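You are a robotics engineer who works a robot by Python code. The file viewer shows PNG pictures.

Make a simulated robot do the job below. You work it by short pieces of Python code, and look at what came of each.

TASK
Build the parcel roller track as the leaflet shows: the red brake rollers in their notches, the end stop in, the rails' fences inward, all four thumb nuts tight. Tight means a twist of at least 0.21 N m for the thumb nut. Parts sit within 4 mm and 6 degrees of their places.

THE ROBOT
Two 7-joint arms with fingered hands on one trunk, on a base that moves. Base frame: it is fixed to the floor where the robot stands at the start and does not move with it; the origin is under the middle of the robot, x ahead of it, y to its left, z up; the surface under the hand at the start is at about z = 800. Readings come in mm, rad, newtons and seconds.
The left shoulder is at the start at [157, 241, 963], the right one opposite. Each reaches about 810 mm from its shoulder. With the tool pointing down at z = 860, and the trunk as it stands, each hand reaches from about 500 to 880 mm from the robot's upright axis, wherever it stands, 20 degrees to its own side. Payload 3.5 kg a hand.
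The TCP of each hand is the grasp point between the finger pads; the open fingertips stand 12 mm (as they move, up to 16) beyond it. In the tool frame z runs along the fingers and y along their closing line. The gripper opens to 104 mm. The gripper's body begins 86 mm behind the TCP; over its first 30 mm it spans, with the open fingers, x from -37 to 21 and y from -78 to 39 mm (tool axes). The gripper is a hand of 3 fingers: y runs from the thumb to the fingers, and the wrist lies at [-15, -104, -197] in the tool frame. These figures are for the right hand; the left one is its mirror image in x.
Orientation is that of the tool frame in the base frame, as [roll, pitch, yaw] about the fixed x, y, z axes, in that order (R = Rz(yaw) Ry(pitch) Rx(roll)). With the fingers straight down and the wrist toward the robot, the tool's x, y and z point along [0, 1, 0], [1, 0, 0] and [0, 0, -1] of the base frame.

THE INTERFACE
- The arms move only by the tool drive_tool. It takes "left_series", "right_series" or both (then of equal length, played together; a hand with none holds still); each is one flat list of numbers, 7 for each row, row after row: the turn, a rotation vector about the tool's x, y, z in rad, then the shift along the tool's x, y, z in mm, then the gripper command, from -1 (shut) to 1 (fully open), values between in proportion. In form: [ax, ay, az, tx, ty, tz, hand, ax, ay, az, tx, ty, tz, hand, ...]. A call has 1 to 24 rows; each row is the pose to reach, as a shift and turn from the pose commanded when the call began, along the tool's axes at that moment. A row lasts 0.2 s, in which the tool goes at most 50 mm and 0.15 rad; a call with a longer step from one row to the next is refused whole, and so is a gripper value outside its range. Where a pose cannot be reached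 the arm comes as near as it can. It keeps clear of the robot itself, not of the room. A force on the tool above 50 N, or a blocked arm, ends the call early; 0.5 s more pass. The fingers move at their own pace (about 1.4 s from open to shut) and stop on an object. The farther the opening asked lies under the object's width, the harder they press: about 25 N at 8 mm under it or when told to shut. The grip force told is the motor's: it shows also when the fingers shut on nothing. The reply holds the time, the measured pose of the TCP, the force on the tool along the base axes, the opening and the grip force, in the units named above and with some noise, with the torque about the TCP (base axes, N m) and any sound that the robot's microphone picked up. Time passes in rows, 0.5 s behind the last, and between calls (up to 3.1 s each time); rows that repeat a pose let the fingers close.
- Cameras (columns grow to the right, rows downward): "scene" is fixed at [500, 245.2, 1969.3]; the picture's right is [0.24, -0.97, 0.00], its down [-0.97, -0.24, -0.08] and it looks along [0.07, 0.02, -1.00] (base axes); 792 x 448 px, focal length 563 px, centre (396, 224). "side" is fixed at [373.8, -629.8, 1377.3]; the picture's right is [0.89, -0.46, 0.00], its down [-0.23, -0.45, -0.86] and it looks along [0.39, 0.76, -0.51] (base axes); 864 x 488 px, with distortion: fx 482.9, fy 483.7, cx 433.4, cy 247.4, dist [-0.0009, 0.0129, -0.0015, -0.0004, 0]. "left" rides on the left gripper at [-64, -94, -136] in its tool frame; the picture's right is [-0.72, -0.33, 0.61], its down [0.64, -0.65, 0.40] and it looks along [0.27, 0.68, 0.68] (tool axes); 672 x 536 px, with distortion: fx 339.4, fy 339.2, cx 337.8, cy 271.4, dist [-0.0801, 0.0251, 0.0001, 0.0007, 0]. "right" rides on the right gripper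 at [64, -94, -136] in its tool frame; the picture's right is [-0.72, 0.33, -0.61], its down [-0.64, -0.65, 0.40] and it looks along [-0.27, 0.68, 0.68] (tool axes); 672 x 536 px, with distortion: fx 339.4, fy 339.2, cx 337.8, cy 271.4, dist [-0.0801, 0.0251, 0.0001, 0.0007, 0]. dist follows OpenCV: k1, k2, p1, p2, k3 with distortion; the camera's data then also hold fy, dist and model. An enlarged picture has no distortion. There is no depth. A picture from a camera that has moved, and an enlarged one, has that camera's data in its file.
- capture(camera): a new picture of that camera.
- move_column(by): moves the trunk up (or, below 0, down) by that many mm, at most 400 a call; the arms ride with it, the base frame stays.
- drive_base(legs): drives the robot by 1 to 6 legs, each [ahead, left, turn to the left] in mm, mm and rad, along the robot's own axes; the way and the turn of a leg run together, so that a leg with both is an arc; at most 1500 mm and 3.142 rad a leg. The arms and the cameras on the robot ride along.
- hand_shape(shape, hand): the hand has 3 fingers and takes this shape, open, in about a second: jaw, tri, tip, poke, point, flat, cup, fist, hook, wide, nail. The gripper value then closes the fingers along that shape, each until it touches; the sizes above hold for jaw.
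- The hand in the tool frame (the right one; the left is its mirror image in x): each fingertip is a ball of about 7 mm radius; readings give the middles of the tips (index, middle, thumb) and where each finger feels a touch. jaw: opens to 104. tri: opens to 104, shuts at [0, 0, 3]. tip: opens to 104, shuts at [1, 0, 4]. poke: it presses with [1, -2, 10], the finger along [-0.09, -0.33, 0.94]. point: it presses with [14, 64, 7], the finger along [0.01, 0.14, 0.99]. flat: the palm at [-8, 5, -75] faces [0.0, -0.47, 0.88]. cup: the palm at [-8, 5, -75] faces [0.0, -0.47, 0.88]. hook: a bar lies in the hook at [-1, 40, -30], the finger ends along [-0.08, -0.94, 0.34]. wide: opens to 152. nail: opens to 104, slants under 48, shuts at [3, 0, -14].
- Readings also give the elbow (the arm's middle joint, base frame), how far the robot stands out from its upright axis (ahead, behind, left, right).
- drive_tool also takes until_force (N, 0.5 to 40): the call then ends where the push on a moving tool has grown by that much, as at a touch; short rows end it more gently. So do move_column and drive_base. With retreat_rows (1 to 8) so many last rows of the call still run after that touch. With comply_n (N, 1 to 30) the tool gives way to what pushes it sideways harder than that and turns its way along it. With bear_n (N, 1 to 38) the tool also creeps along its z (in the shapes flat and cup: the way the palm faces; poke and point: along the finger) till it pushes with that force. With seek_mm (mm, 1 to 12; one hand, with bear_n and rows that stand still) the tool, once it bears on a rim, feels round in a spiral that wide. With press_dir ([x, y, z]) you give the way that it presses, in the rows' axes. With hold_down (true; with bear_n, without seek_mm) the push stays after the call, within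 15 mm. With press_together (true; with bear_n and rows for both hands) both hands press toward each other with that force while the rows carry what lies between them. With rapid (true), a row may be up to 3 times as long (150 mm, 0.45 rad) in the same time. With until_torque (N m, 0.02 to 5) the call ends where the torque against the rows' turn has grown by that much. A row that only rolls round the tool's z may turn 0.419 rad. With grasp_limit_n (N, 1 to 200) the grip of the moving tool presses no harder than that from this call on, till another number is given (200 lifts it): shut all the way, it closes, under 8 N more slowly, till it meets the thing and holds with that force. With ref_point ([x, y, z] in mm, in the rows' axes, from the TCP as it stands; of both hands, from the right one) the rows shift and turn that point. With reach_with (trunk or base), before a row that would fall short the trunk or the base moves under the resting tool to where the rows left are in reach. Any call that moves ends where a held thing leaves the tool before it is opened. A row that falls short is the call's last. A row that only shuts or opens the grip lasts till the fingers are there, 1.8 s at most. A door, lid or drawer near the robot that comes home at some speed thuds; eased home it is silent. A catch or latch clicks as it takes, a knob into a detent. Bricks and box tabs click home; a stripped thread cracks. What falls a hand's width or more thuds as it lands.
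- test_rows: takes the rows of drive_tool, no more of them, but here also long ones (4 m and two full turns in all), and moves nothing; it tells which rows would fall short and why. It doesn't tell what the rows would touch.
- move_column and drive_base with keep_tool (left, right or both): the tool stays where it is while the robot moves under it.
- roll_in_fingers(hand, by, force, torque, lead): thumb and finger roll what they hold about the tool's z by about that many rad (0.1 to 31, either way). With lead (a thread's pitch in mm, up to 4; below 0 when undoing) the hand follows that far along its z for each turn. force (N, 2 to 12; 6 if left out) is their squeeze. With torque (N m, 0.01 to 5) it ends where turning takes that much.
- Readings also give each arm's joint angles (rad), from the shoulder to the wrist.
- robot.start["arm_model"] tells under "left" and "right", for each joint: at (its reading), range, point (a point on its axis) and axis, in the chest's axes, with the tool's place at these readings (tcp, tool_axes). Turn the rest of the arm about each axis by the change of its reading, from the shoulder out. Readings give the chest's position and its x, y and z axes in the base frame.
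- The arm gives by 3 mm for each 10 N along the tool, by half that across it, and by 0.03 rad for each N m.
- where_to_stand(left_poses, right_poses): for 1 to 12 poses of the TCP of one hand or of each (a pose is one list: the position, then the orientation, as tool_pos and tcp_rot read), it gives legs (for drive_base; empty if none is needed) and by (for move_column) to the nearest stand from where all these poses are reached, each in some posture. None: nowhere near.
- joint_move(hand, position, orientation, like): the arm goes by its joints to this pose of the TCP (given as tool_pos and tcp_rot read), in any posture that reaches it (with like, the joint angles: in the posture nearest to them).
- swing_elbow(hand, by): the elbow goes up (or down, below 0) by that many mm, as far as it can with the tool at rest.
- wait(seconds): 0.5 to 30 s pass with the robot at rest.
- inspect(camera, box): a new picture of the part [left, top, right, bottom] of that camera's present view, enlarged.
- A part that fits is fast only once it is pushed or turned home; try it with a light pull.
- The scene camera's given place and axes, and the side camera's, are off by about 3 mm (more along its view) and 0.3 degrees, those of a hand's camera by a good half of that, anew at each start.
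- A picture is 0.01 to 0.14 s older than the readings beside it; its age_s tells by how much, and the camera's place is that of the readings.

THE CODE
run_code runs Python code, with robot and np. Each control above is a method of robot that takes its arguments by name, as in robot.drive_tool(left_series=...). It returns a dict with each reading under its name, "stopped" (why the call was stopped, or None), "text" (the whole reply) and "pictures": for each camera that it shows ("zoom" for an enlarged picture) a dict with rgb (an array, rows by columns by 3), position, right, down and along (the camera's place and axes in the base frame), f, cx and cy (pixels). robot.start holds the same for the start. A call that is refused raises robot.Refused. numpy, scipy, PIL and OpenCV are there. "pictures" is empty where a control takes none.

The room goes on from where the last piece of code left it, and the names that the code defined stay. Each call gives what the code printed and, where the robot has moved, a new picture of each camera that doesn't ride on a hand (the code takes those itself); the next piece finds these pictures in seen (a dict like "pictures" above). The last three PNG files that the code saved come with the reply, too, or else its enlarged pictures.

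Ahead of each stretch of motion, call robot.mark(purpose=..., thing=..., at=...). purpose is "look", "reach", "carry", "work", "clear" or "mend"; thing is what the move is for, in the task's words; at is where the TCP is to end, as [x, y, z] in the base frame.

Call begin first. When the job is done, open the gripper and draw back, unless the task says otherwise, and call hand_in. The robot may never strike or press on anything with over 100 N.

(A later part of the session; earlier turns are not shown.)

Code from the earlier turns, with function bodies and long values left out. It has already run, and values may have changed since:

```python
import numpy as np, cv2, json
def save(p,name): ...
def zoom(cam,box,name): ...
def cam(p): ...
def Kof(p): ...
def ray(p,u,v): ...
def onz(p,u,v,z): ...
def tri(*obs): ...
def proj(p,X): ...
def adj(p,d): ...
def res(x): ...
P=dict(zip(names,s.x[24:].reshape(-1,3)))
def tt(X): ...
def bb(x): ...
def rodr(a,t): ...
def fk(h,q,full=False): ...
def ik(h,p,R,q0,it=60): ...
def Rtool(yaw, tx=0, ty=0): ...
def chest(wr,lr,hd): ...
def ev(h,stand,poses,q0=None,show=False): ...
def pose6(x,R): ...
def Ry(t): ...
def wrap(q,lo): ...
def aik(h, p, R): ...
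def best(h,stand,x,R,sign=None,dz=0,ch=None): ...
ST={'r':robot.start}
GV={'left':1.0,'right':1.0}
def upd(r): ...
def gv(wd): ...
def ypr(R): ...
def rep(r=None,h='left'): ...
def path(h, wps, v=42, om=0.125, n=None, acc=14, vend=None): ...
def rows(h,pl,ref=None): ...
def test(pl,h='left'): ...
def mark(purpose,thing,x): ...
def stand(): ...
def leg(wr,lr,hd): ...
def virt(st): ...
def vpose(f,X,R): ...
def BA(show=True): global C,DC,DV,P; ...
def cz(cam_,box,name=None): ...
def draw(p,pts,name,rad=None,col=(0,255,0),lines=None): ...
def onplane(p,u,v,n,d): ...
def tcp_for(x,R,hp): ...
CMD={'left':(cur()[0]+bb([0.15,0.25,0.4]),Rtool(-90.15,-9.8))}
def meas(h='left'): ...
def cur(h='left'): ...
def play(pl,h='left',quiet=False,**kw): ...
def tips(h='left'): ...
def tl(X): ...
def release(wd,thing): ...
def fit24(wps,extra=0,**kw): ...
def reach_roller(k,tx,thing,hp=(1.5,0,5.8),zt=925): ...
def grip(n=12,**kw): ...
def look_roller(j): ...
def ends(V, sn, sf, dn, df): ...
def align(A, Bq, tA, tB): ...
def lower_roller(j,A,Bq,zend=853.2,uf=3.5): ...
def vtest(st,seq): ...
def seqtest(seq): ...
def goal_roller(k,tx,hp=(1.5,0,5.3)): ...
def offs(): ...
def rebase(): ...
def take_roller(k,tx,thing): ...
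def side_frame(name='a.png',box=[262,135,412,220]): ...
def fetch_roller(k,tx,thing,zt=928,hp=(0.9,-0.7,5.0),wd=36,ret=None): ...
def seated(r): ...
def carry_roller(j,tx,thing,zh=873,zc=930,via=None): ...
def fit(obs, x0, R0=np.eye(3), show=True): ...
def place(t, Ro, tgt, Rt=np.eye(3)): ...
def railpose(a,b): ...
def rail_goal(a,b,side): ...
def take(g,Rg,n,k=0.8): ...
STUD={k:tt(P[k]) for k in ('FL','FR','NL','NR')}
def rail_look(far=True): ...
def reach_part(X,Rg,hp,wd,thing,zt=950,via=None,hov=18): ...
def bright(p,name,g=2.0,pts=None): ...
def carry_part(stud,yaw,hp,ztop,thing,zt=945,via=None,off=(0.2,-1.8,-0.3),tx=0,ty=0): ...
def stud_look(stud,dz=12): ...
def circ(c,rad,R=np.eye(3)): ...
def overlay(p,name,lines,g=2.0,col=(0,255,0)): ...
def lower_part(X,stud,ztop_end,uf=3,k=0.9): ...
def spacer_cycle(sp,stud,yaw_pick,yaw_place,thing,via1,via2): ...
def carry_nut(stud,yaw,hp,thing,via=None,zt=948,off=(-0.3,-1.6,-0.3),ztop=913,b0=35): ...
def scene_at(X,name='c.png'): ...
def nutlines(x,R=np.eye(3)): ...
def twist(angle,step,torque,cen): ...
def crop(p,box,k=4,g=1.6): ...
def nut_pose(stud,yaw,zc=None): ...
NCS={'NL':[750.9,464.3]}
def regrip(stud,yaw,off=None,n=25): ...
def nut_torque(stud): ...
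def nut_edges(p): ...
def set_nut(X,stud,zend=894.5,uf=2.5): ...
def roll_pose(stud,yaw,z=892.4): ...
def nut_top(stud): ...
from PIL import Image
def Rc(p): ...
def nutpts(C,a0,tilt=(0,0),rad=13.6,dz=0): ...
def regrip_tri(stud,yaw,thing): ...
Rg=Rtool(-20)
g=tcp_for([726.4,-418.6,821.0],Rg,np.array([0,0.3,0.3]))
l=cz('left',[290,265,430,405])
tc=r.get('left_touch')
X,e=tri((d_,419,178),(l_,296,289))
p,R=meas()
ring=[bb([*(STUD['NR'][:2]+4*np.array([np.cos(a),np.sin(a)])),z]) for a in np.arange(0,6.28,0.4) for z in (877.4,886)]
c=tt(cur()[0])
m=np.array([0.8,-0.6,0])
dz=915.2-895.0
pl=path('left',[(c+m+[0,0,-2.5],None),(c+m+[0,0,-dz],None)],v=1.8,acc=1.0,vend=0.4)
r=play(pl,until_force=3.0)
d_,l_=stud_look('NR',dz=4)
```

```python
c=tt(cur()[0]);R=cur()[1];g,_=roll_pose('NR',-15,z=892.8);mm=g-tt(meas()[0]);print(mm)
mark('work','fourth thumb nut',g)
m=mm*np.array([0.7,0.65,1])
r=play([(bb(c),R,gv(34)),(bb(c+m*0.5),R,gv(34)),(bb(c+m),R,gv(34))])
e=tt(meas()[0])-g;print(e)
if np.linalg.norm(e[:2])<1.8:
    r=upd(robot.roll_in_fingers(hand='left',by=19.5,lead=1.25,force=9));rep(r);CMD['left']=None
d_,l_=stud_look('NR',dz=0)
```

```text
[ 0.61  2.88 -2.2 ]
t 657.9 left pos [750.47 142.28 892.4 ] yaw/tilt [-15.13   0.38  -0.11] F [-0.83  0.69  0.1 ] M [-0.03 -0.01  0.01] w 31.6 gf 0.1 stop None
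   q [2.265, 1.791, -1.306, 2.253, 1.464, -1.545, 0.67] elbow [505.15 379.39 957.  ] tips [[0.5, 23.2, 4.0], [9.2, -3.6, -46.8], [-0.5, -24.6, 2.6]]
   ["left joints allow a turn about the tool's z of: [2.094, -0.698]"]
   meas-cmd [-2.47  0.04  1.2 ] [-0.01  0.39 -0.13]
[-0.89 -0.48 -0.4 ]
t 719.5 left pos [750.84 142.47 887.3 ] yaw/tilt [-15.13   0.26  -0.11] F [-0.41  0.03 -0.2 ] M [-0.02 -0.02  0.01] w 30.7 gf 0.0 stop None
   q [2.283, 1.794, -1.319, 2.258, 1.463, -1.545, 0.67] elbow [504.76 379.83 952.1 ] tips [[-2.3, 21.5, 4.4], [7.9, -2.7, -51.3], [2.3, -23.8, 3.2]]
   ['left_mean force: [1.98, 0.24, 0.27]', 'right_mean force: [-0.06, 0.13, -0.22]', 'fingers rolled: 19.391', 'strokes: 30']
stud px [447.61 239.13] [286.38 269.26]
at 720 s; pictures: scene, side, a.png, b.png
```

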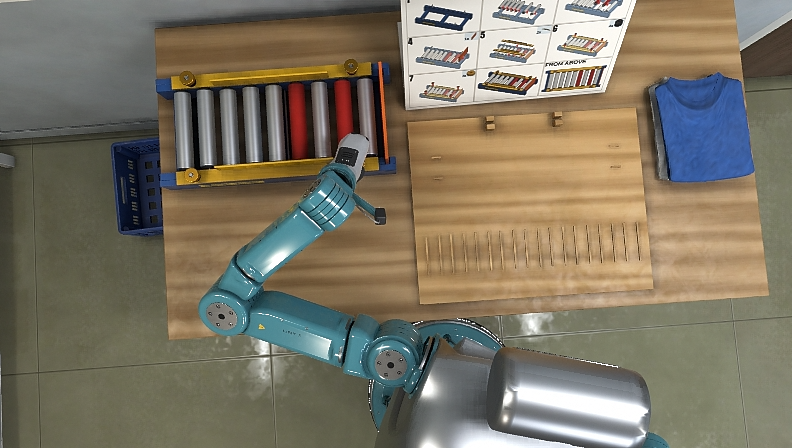

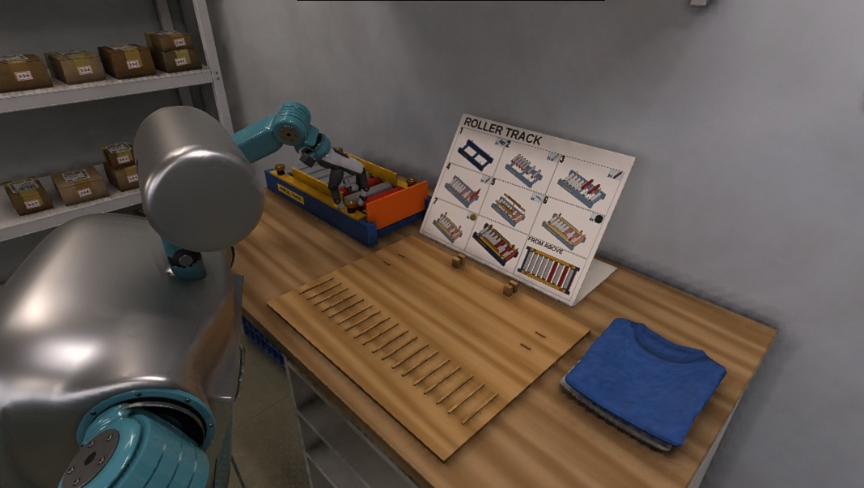

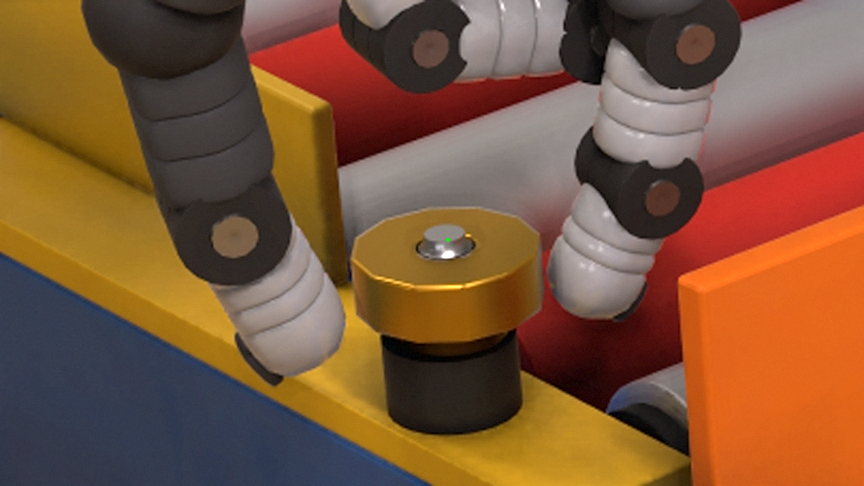

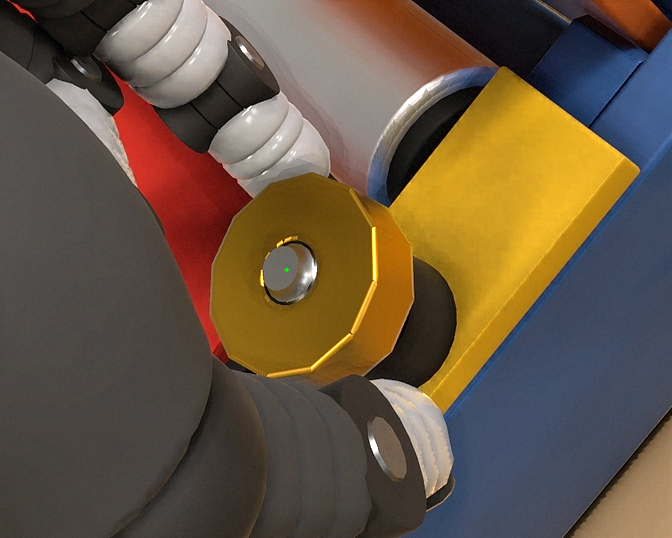

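```python
rebase();GV['left']=gv(31)
print(seqtest([([751,142.6,894],8,0),([751,142.6,890],8,0),([751,142.6,890],-20,0),([751,142.6,890],-48,0)]))
g2,r=regrip_tri('NR',8,'fourth thumb nut')
F=tt(r['left_ft_force']);tc=r.get('left_touch',[])
if np.linalg.norm(F)<6 and len(tc)==3 and all(isinstance(x,(list,tuple)) for x in tc):
    mark('work','fourth thumb nut',g2)
    m0=tt(r['left_wrist_torque'])[2]
    r=twist(0.98,0.07,float(0.335-np.clip(m0,0,0.06)),cur()[0].copy());nut_torque('NR')
    for k in range(2):
        r=upd(robot.wait(seconds=0.5));nut_torque('NR')
d_,l_=stud_look('NR',dz=0)
```

```text
every row is in reach
offs [-0.31 -0.76 -0.1 ]
t 728.0 left pos [751.38 142.19 890.4 ] yaw/tilt [ 8.19  0.03 -0.  ] F [-2.24 -0.12  0.3 ] M [-0.02  0.01  0.07] w 20.4 gf 22.2 stop None
   q [2.227, 1.686, -1.262, 2.321, 1.311, -1.782, 1.148] elbow [533.74 367.7  964.5 ] tips [[-8.5, 17.3, 4.2], [9.0, 16.0, 2.6], [-1.2, -18.5, 2.9]]
   ['left_touch: [[-6.7, 12.2, 3.7], [5.7, 13.6, 3.4], [0.1, -12.7, 3.3]]', "left joints allow a turn about the tool's z of: [2.618, -0.175]"]
   meas-cmd [ 0.38 -0.77  0.14] [-0.    0.03  0.19]
torque about stud 0.069 tcp off [ 0.58 -0.41]
t 733.6 left pos [751.77 144.38 890.7 ] yaw/tilt [-46.99  -0.21   0.29] F [-0.64  0.94 -0.7 ] M [0.02 0.   0.3 ] w 18.7 gf 24.7 stop stopped in row 14 (left hand): the torque grew by the amount asked; the commanded pose is now the measured one
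   q [2.3, 1.817, -1.374, 2.065, 1.775, -1.415, -0.033] elbow [498.78 382.8  950.8 ] tips [[-9.7, 16.6, 3.4], [8.6, 15.2, 3.0], [-2.3, -16.6, 3.0]]
   ['left_touch: [[-6.7, 12.8, 3.7], [7.4, 11.5, 2.8], [-1.0, -12.9, 3.1]]', "left joints allow a turn about the tool's z of: [1.571, -1.222]", 'stopped in row 14 (left hand): the torque grew by the amount asked; the commanded pose is now the measured one']
torque about stud 0.302 tcp off [0.97 1.78]
torque about stud 0.31 tcp off [0.91 1.9 ]
torque about stud 0.33 tcp off [0.94 2.  ]
stud px [447.61 239.13] [315.17 259.42]
at 735 s; pictures: scene, side, a.png, b.png
```

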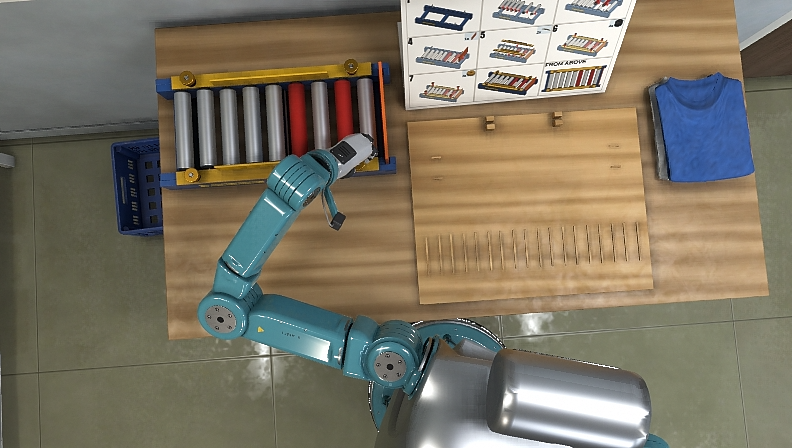

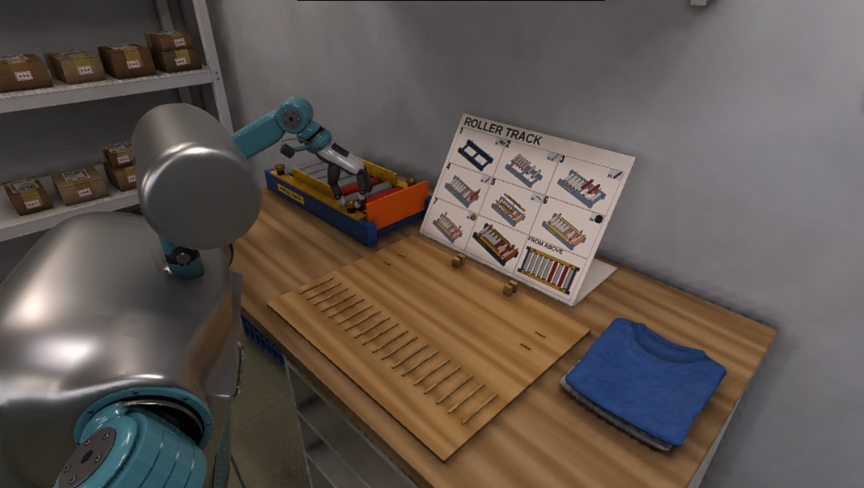

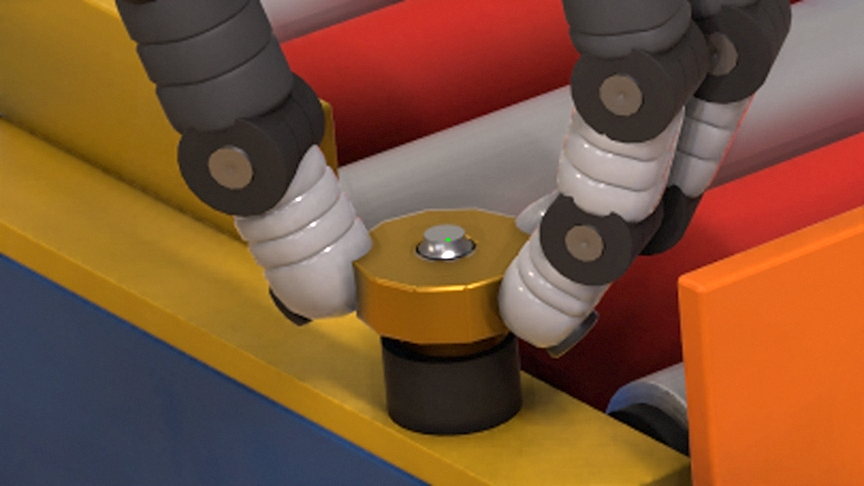

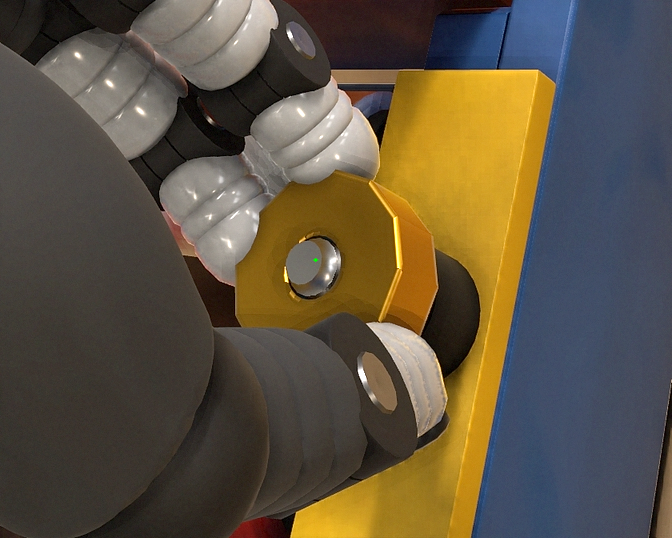

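```python
p,R=meas();CMD['left']=(p,R);c=tt(p)
end=[670,-90,990]
print(seqtest([([c[0],c[1],965],-47,0),(end,-50,0)]))
mark('clear','fourth thumb nut',end)
r=play([(p,R,gv(42))],quiet=True)
pl=path('left',[([c[0],c[1],975],None,None,45),(end,Rtool(-50),1.0)],v=38,acc=10,vend=6)
t=robot.test_rows(left_series=rows('left',pl[:24]))['text'];print(len(pl),t[:100])
if t.startswith('every'): r=play(pl)
s=cz('scene',[148,50,408,200]);bright(s,'a.png',1.3)
d=cz('side',[255,135,445,255]);bright(d,'b.png',1.7)
lf=cz('side',[415,110,640,310]);bright(lf,'c.png',1.4)
```

```text
every row is in reach
14 every row is in reach
left fingertips at the last pose, as now bent (base frame): [[684.0, 96.0, 987
t 739.3 left pos [668.03 -89.94 990.  ] yaw/tilt [-50.25   0.03   0.06] F [-0.19 -0.26 -0.3 ] M [-0.01  0.03  0.03] w 97.8 gf 0.1 stop None
   q [2.4, 1.035, -1.196, 2.143, 1.717, -1.607, 0.803] elbow [ 649.86  239.22 1046.1 ] tips [[-8.7, 57.1, 3.8], [9.2, 58.5, 4.3], [0.9, -59.9, 1.9]]
   ["left joints allow a turn about the tool's z of: [2.443, -1.745]"]
   meas-cmd [-1.97  0.06  0.  ] [ 0.06 -0.02 -0.25]
at 742 s; pictures: scene, side, a.png, b.png, c.png
```

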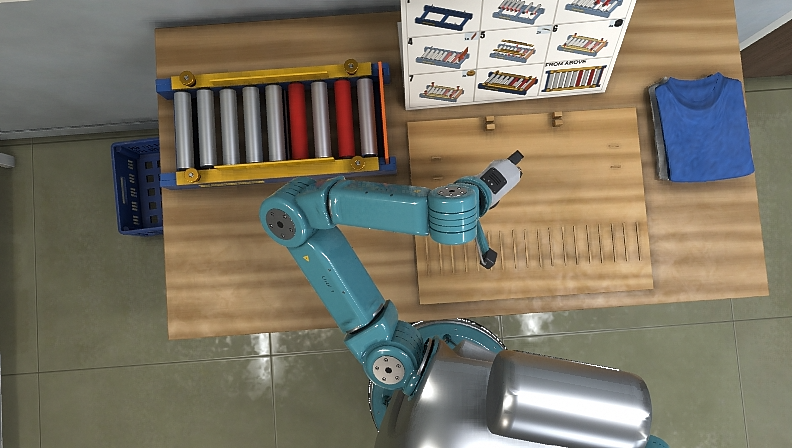

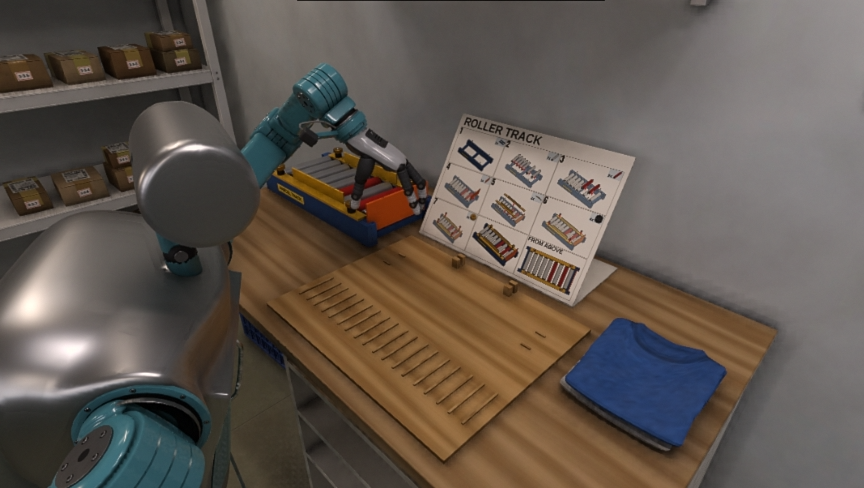

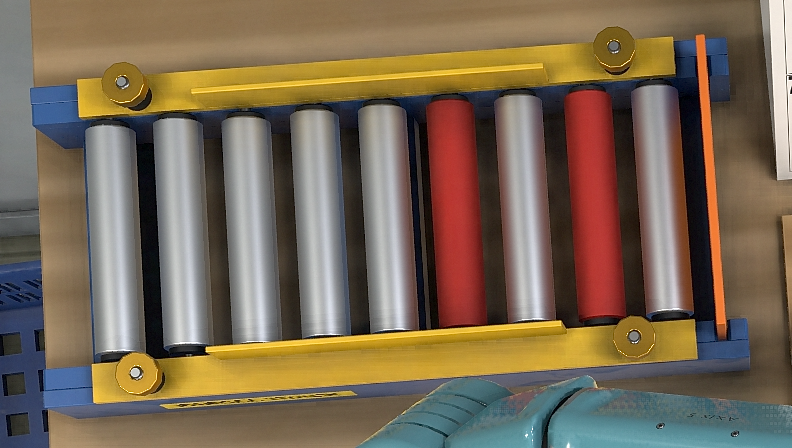

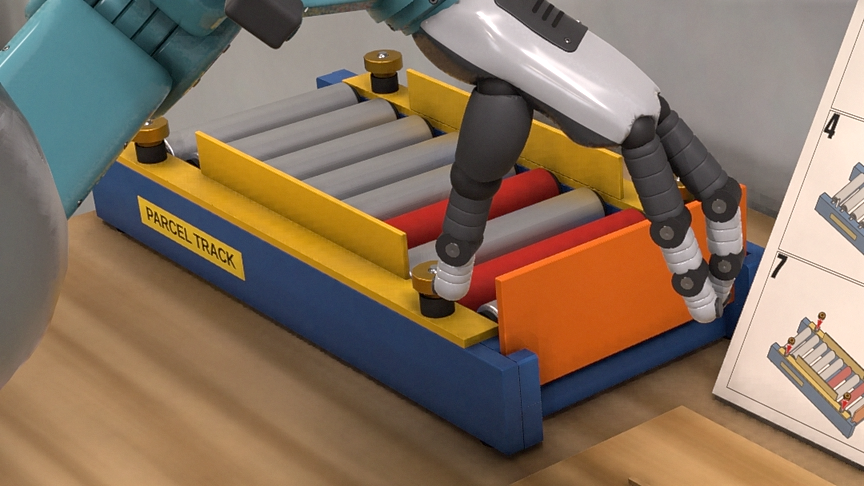

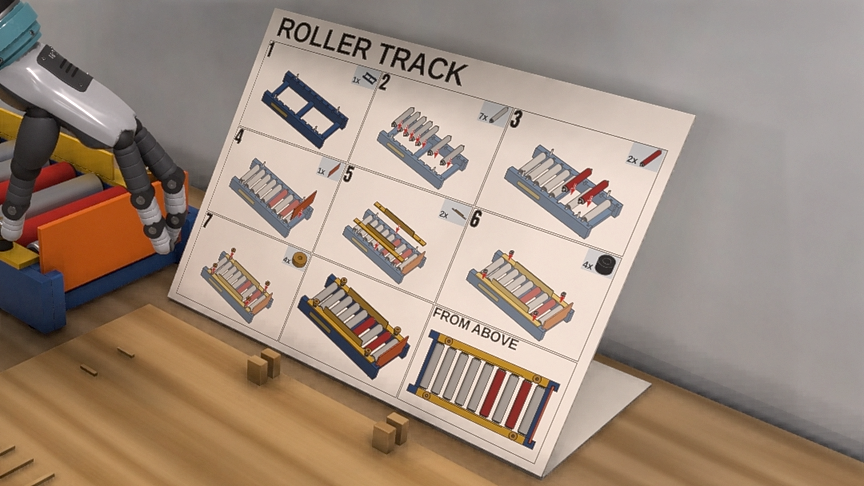

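```python
lf=cz('side',[465,215,595,300]);bright(lf,'c.png',1.5)
s1=cz('scene',[150,55,290,195]);bright(s1,'a.png',1.4)
s2=cz('scene',[270,50,410,190]);bright(s2,'b.png',1.4)
print(s1['rgb'].shape,ST['r']['right_grip_width'])
```

```text
(448, 792, 3) 103.8
at 746 s; pictures: c.png, a.png, b.png
```

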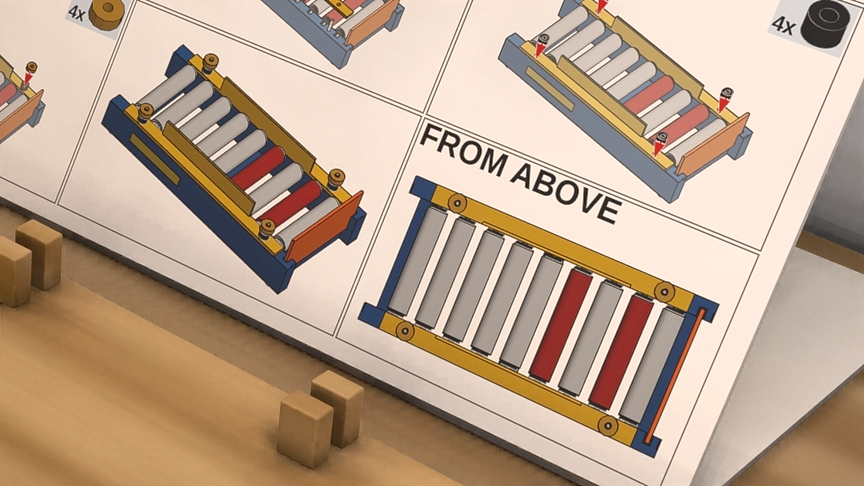

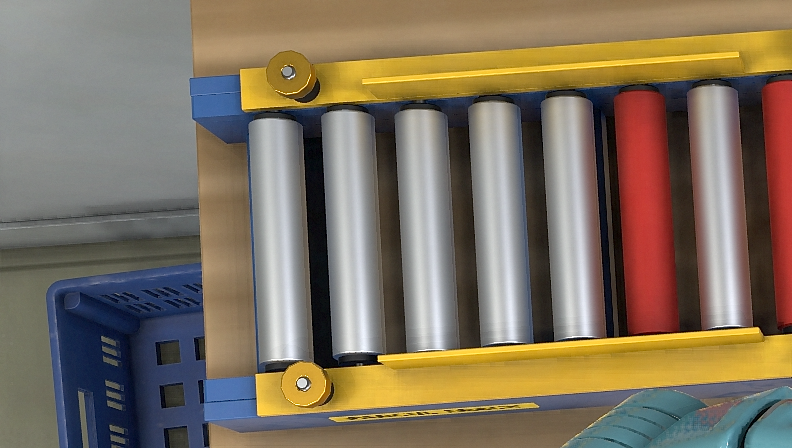

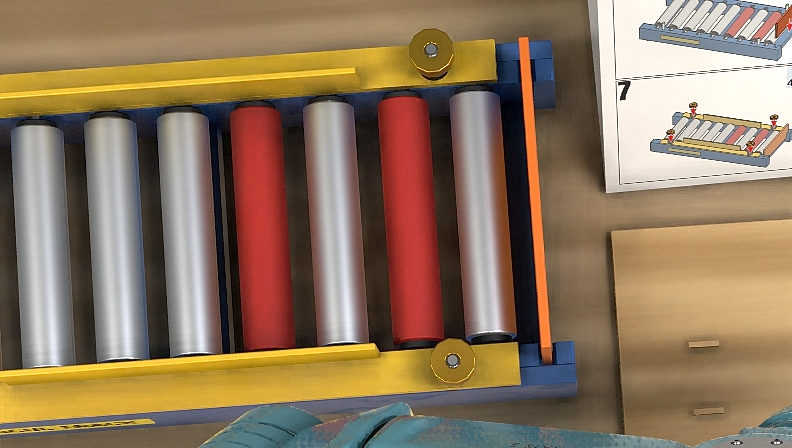

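```python
for s_,uv in [(s1,(274,118)),(s1,(348,110)),(s1,(422,109)),(s1,(495,101)),(s1,(567,96)),(s1,(640,91)),(s1,(713,85)),(s2,(403,96)),(s2,(475,91))]:
    print('roller far end',tt(onz(s_,*uv,868)).round(1))
for k,s_,uv in [('FL',s1,(288,71)),('NL',s1,(302,383)),('FR',s2,(431,49)),('NR',s2,(452,360))]:
    print(k,tt(onz(s_,*uv,893)).round(1),STUD[k])
for uv in [(523,38),(546,361)]: print('end stop',tt(onz(s2,*uv,905)).round(1))
for s_,uv in [(s1,(363,81)),(s2,(355,70)),(s1,(378,357)),(s2,(377,346))]: print('fence',tt(onz(s_,*uv,895)).round(1))
```

```text
roller far end [923. 483. 868.]
roller far end [924.7 436.8 868. ]
roller far end [921.9 390.9 868. ]
roller far end [923.7 345.3 868. ]
roller far end [923.5 300.5 868. ]
roller far end [923.4 255.  868. ]
roller far end [923.8 209.5 868. ]
roller far end [923.6 163.3 868. ]
roller far end [923.5 118.4 868. ]
FL [943. 464. 893.] [943.2  464.82 892.31]
NL [751.  464.4 893. ] [751.14 464.64 892.25]
FR [943.  142.5 893. ] [943.01 142.45 892.28]
NR [751.  142.8 893. ] [750.98 142.14 892.38]
end stop [941.3  86.1 905. ]
end stop [744.   86.4 905. ]
fence [932.7 418.1 895. ]
fence [932.6 189.3 895. ]
fence [763.  417.5 895. ]
fence [762.4 187.1 895. ]
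at 746 s; pictures: none, as the robot has not moved
```

Request:
hand_in()

```text
Handed in.
```

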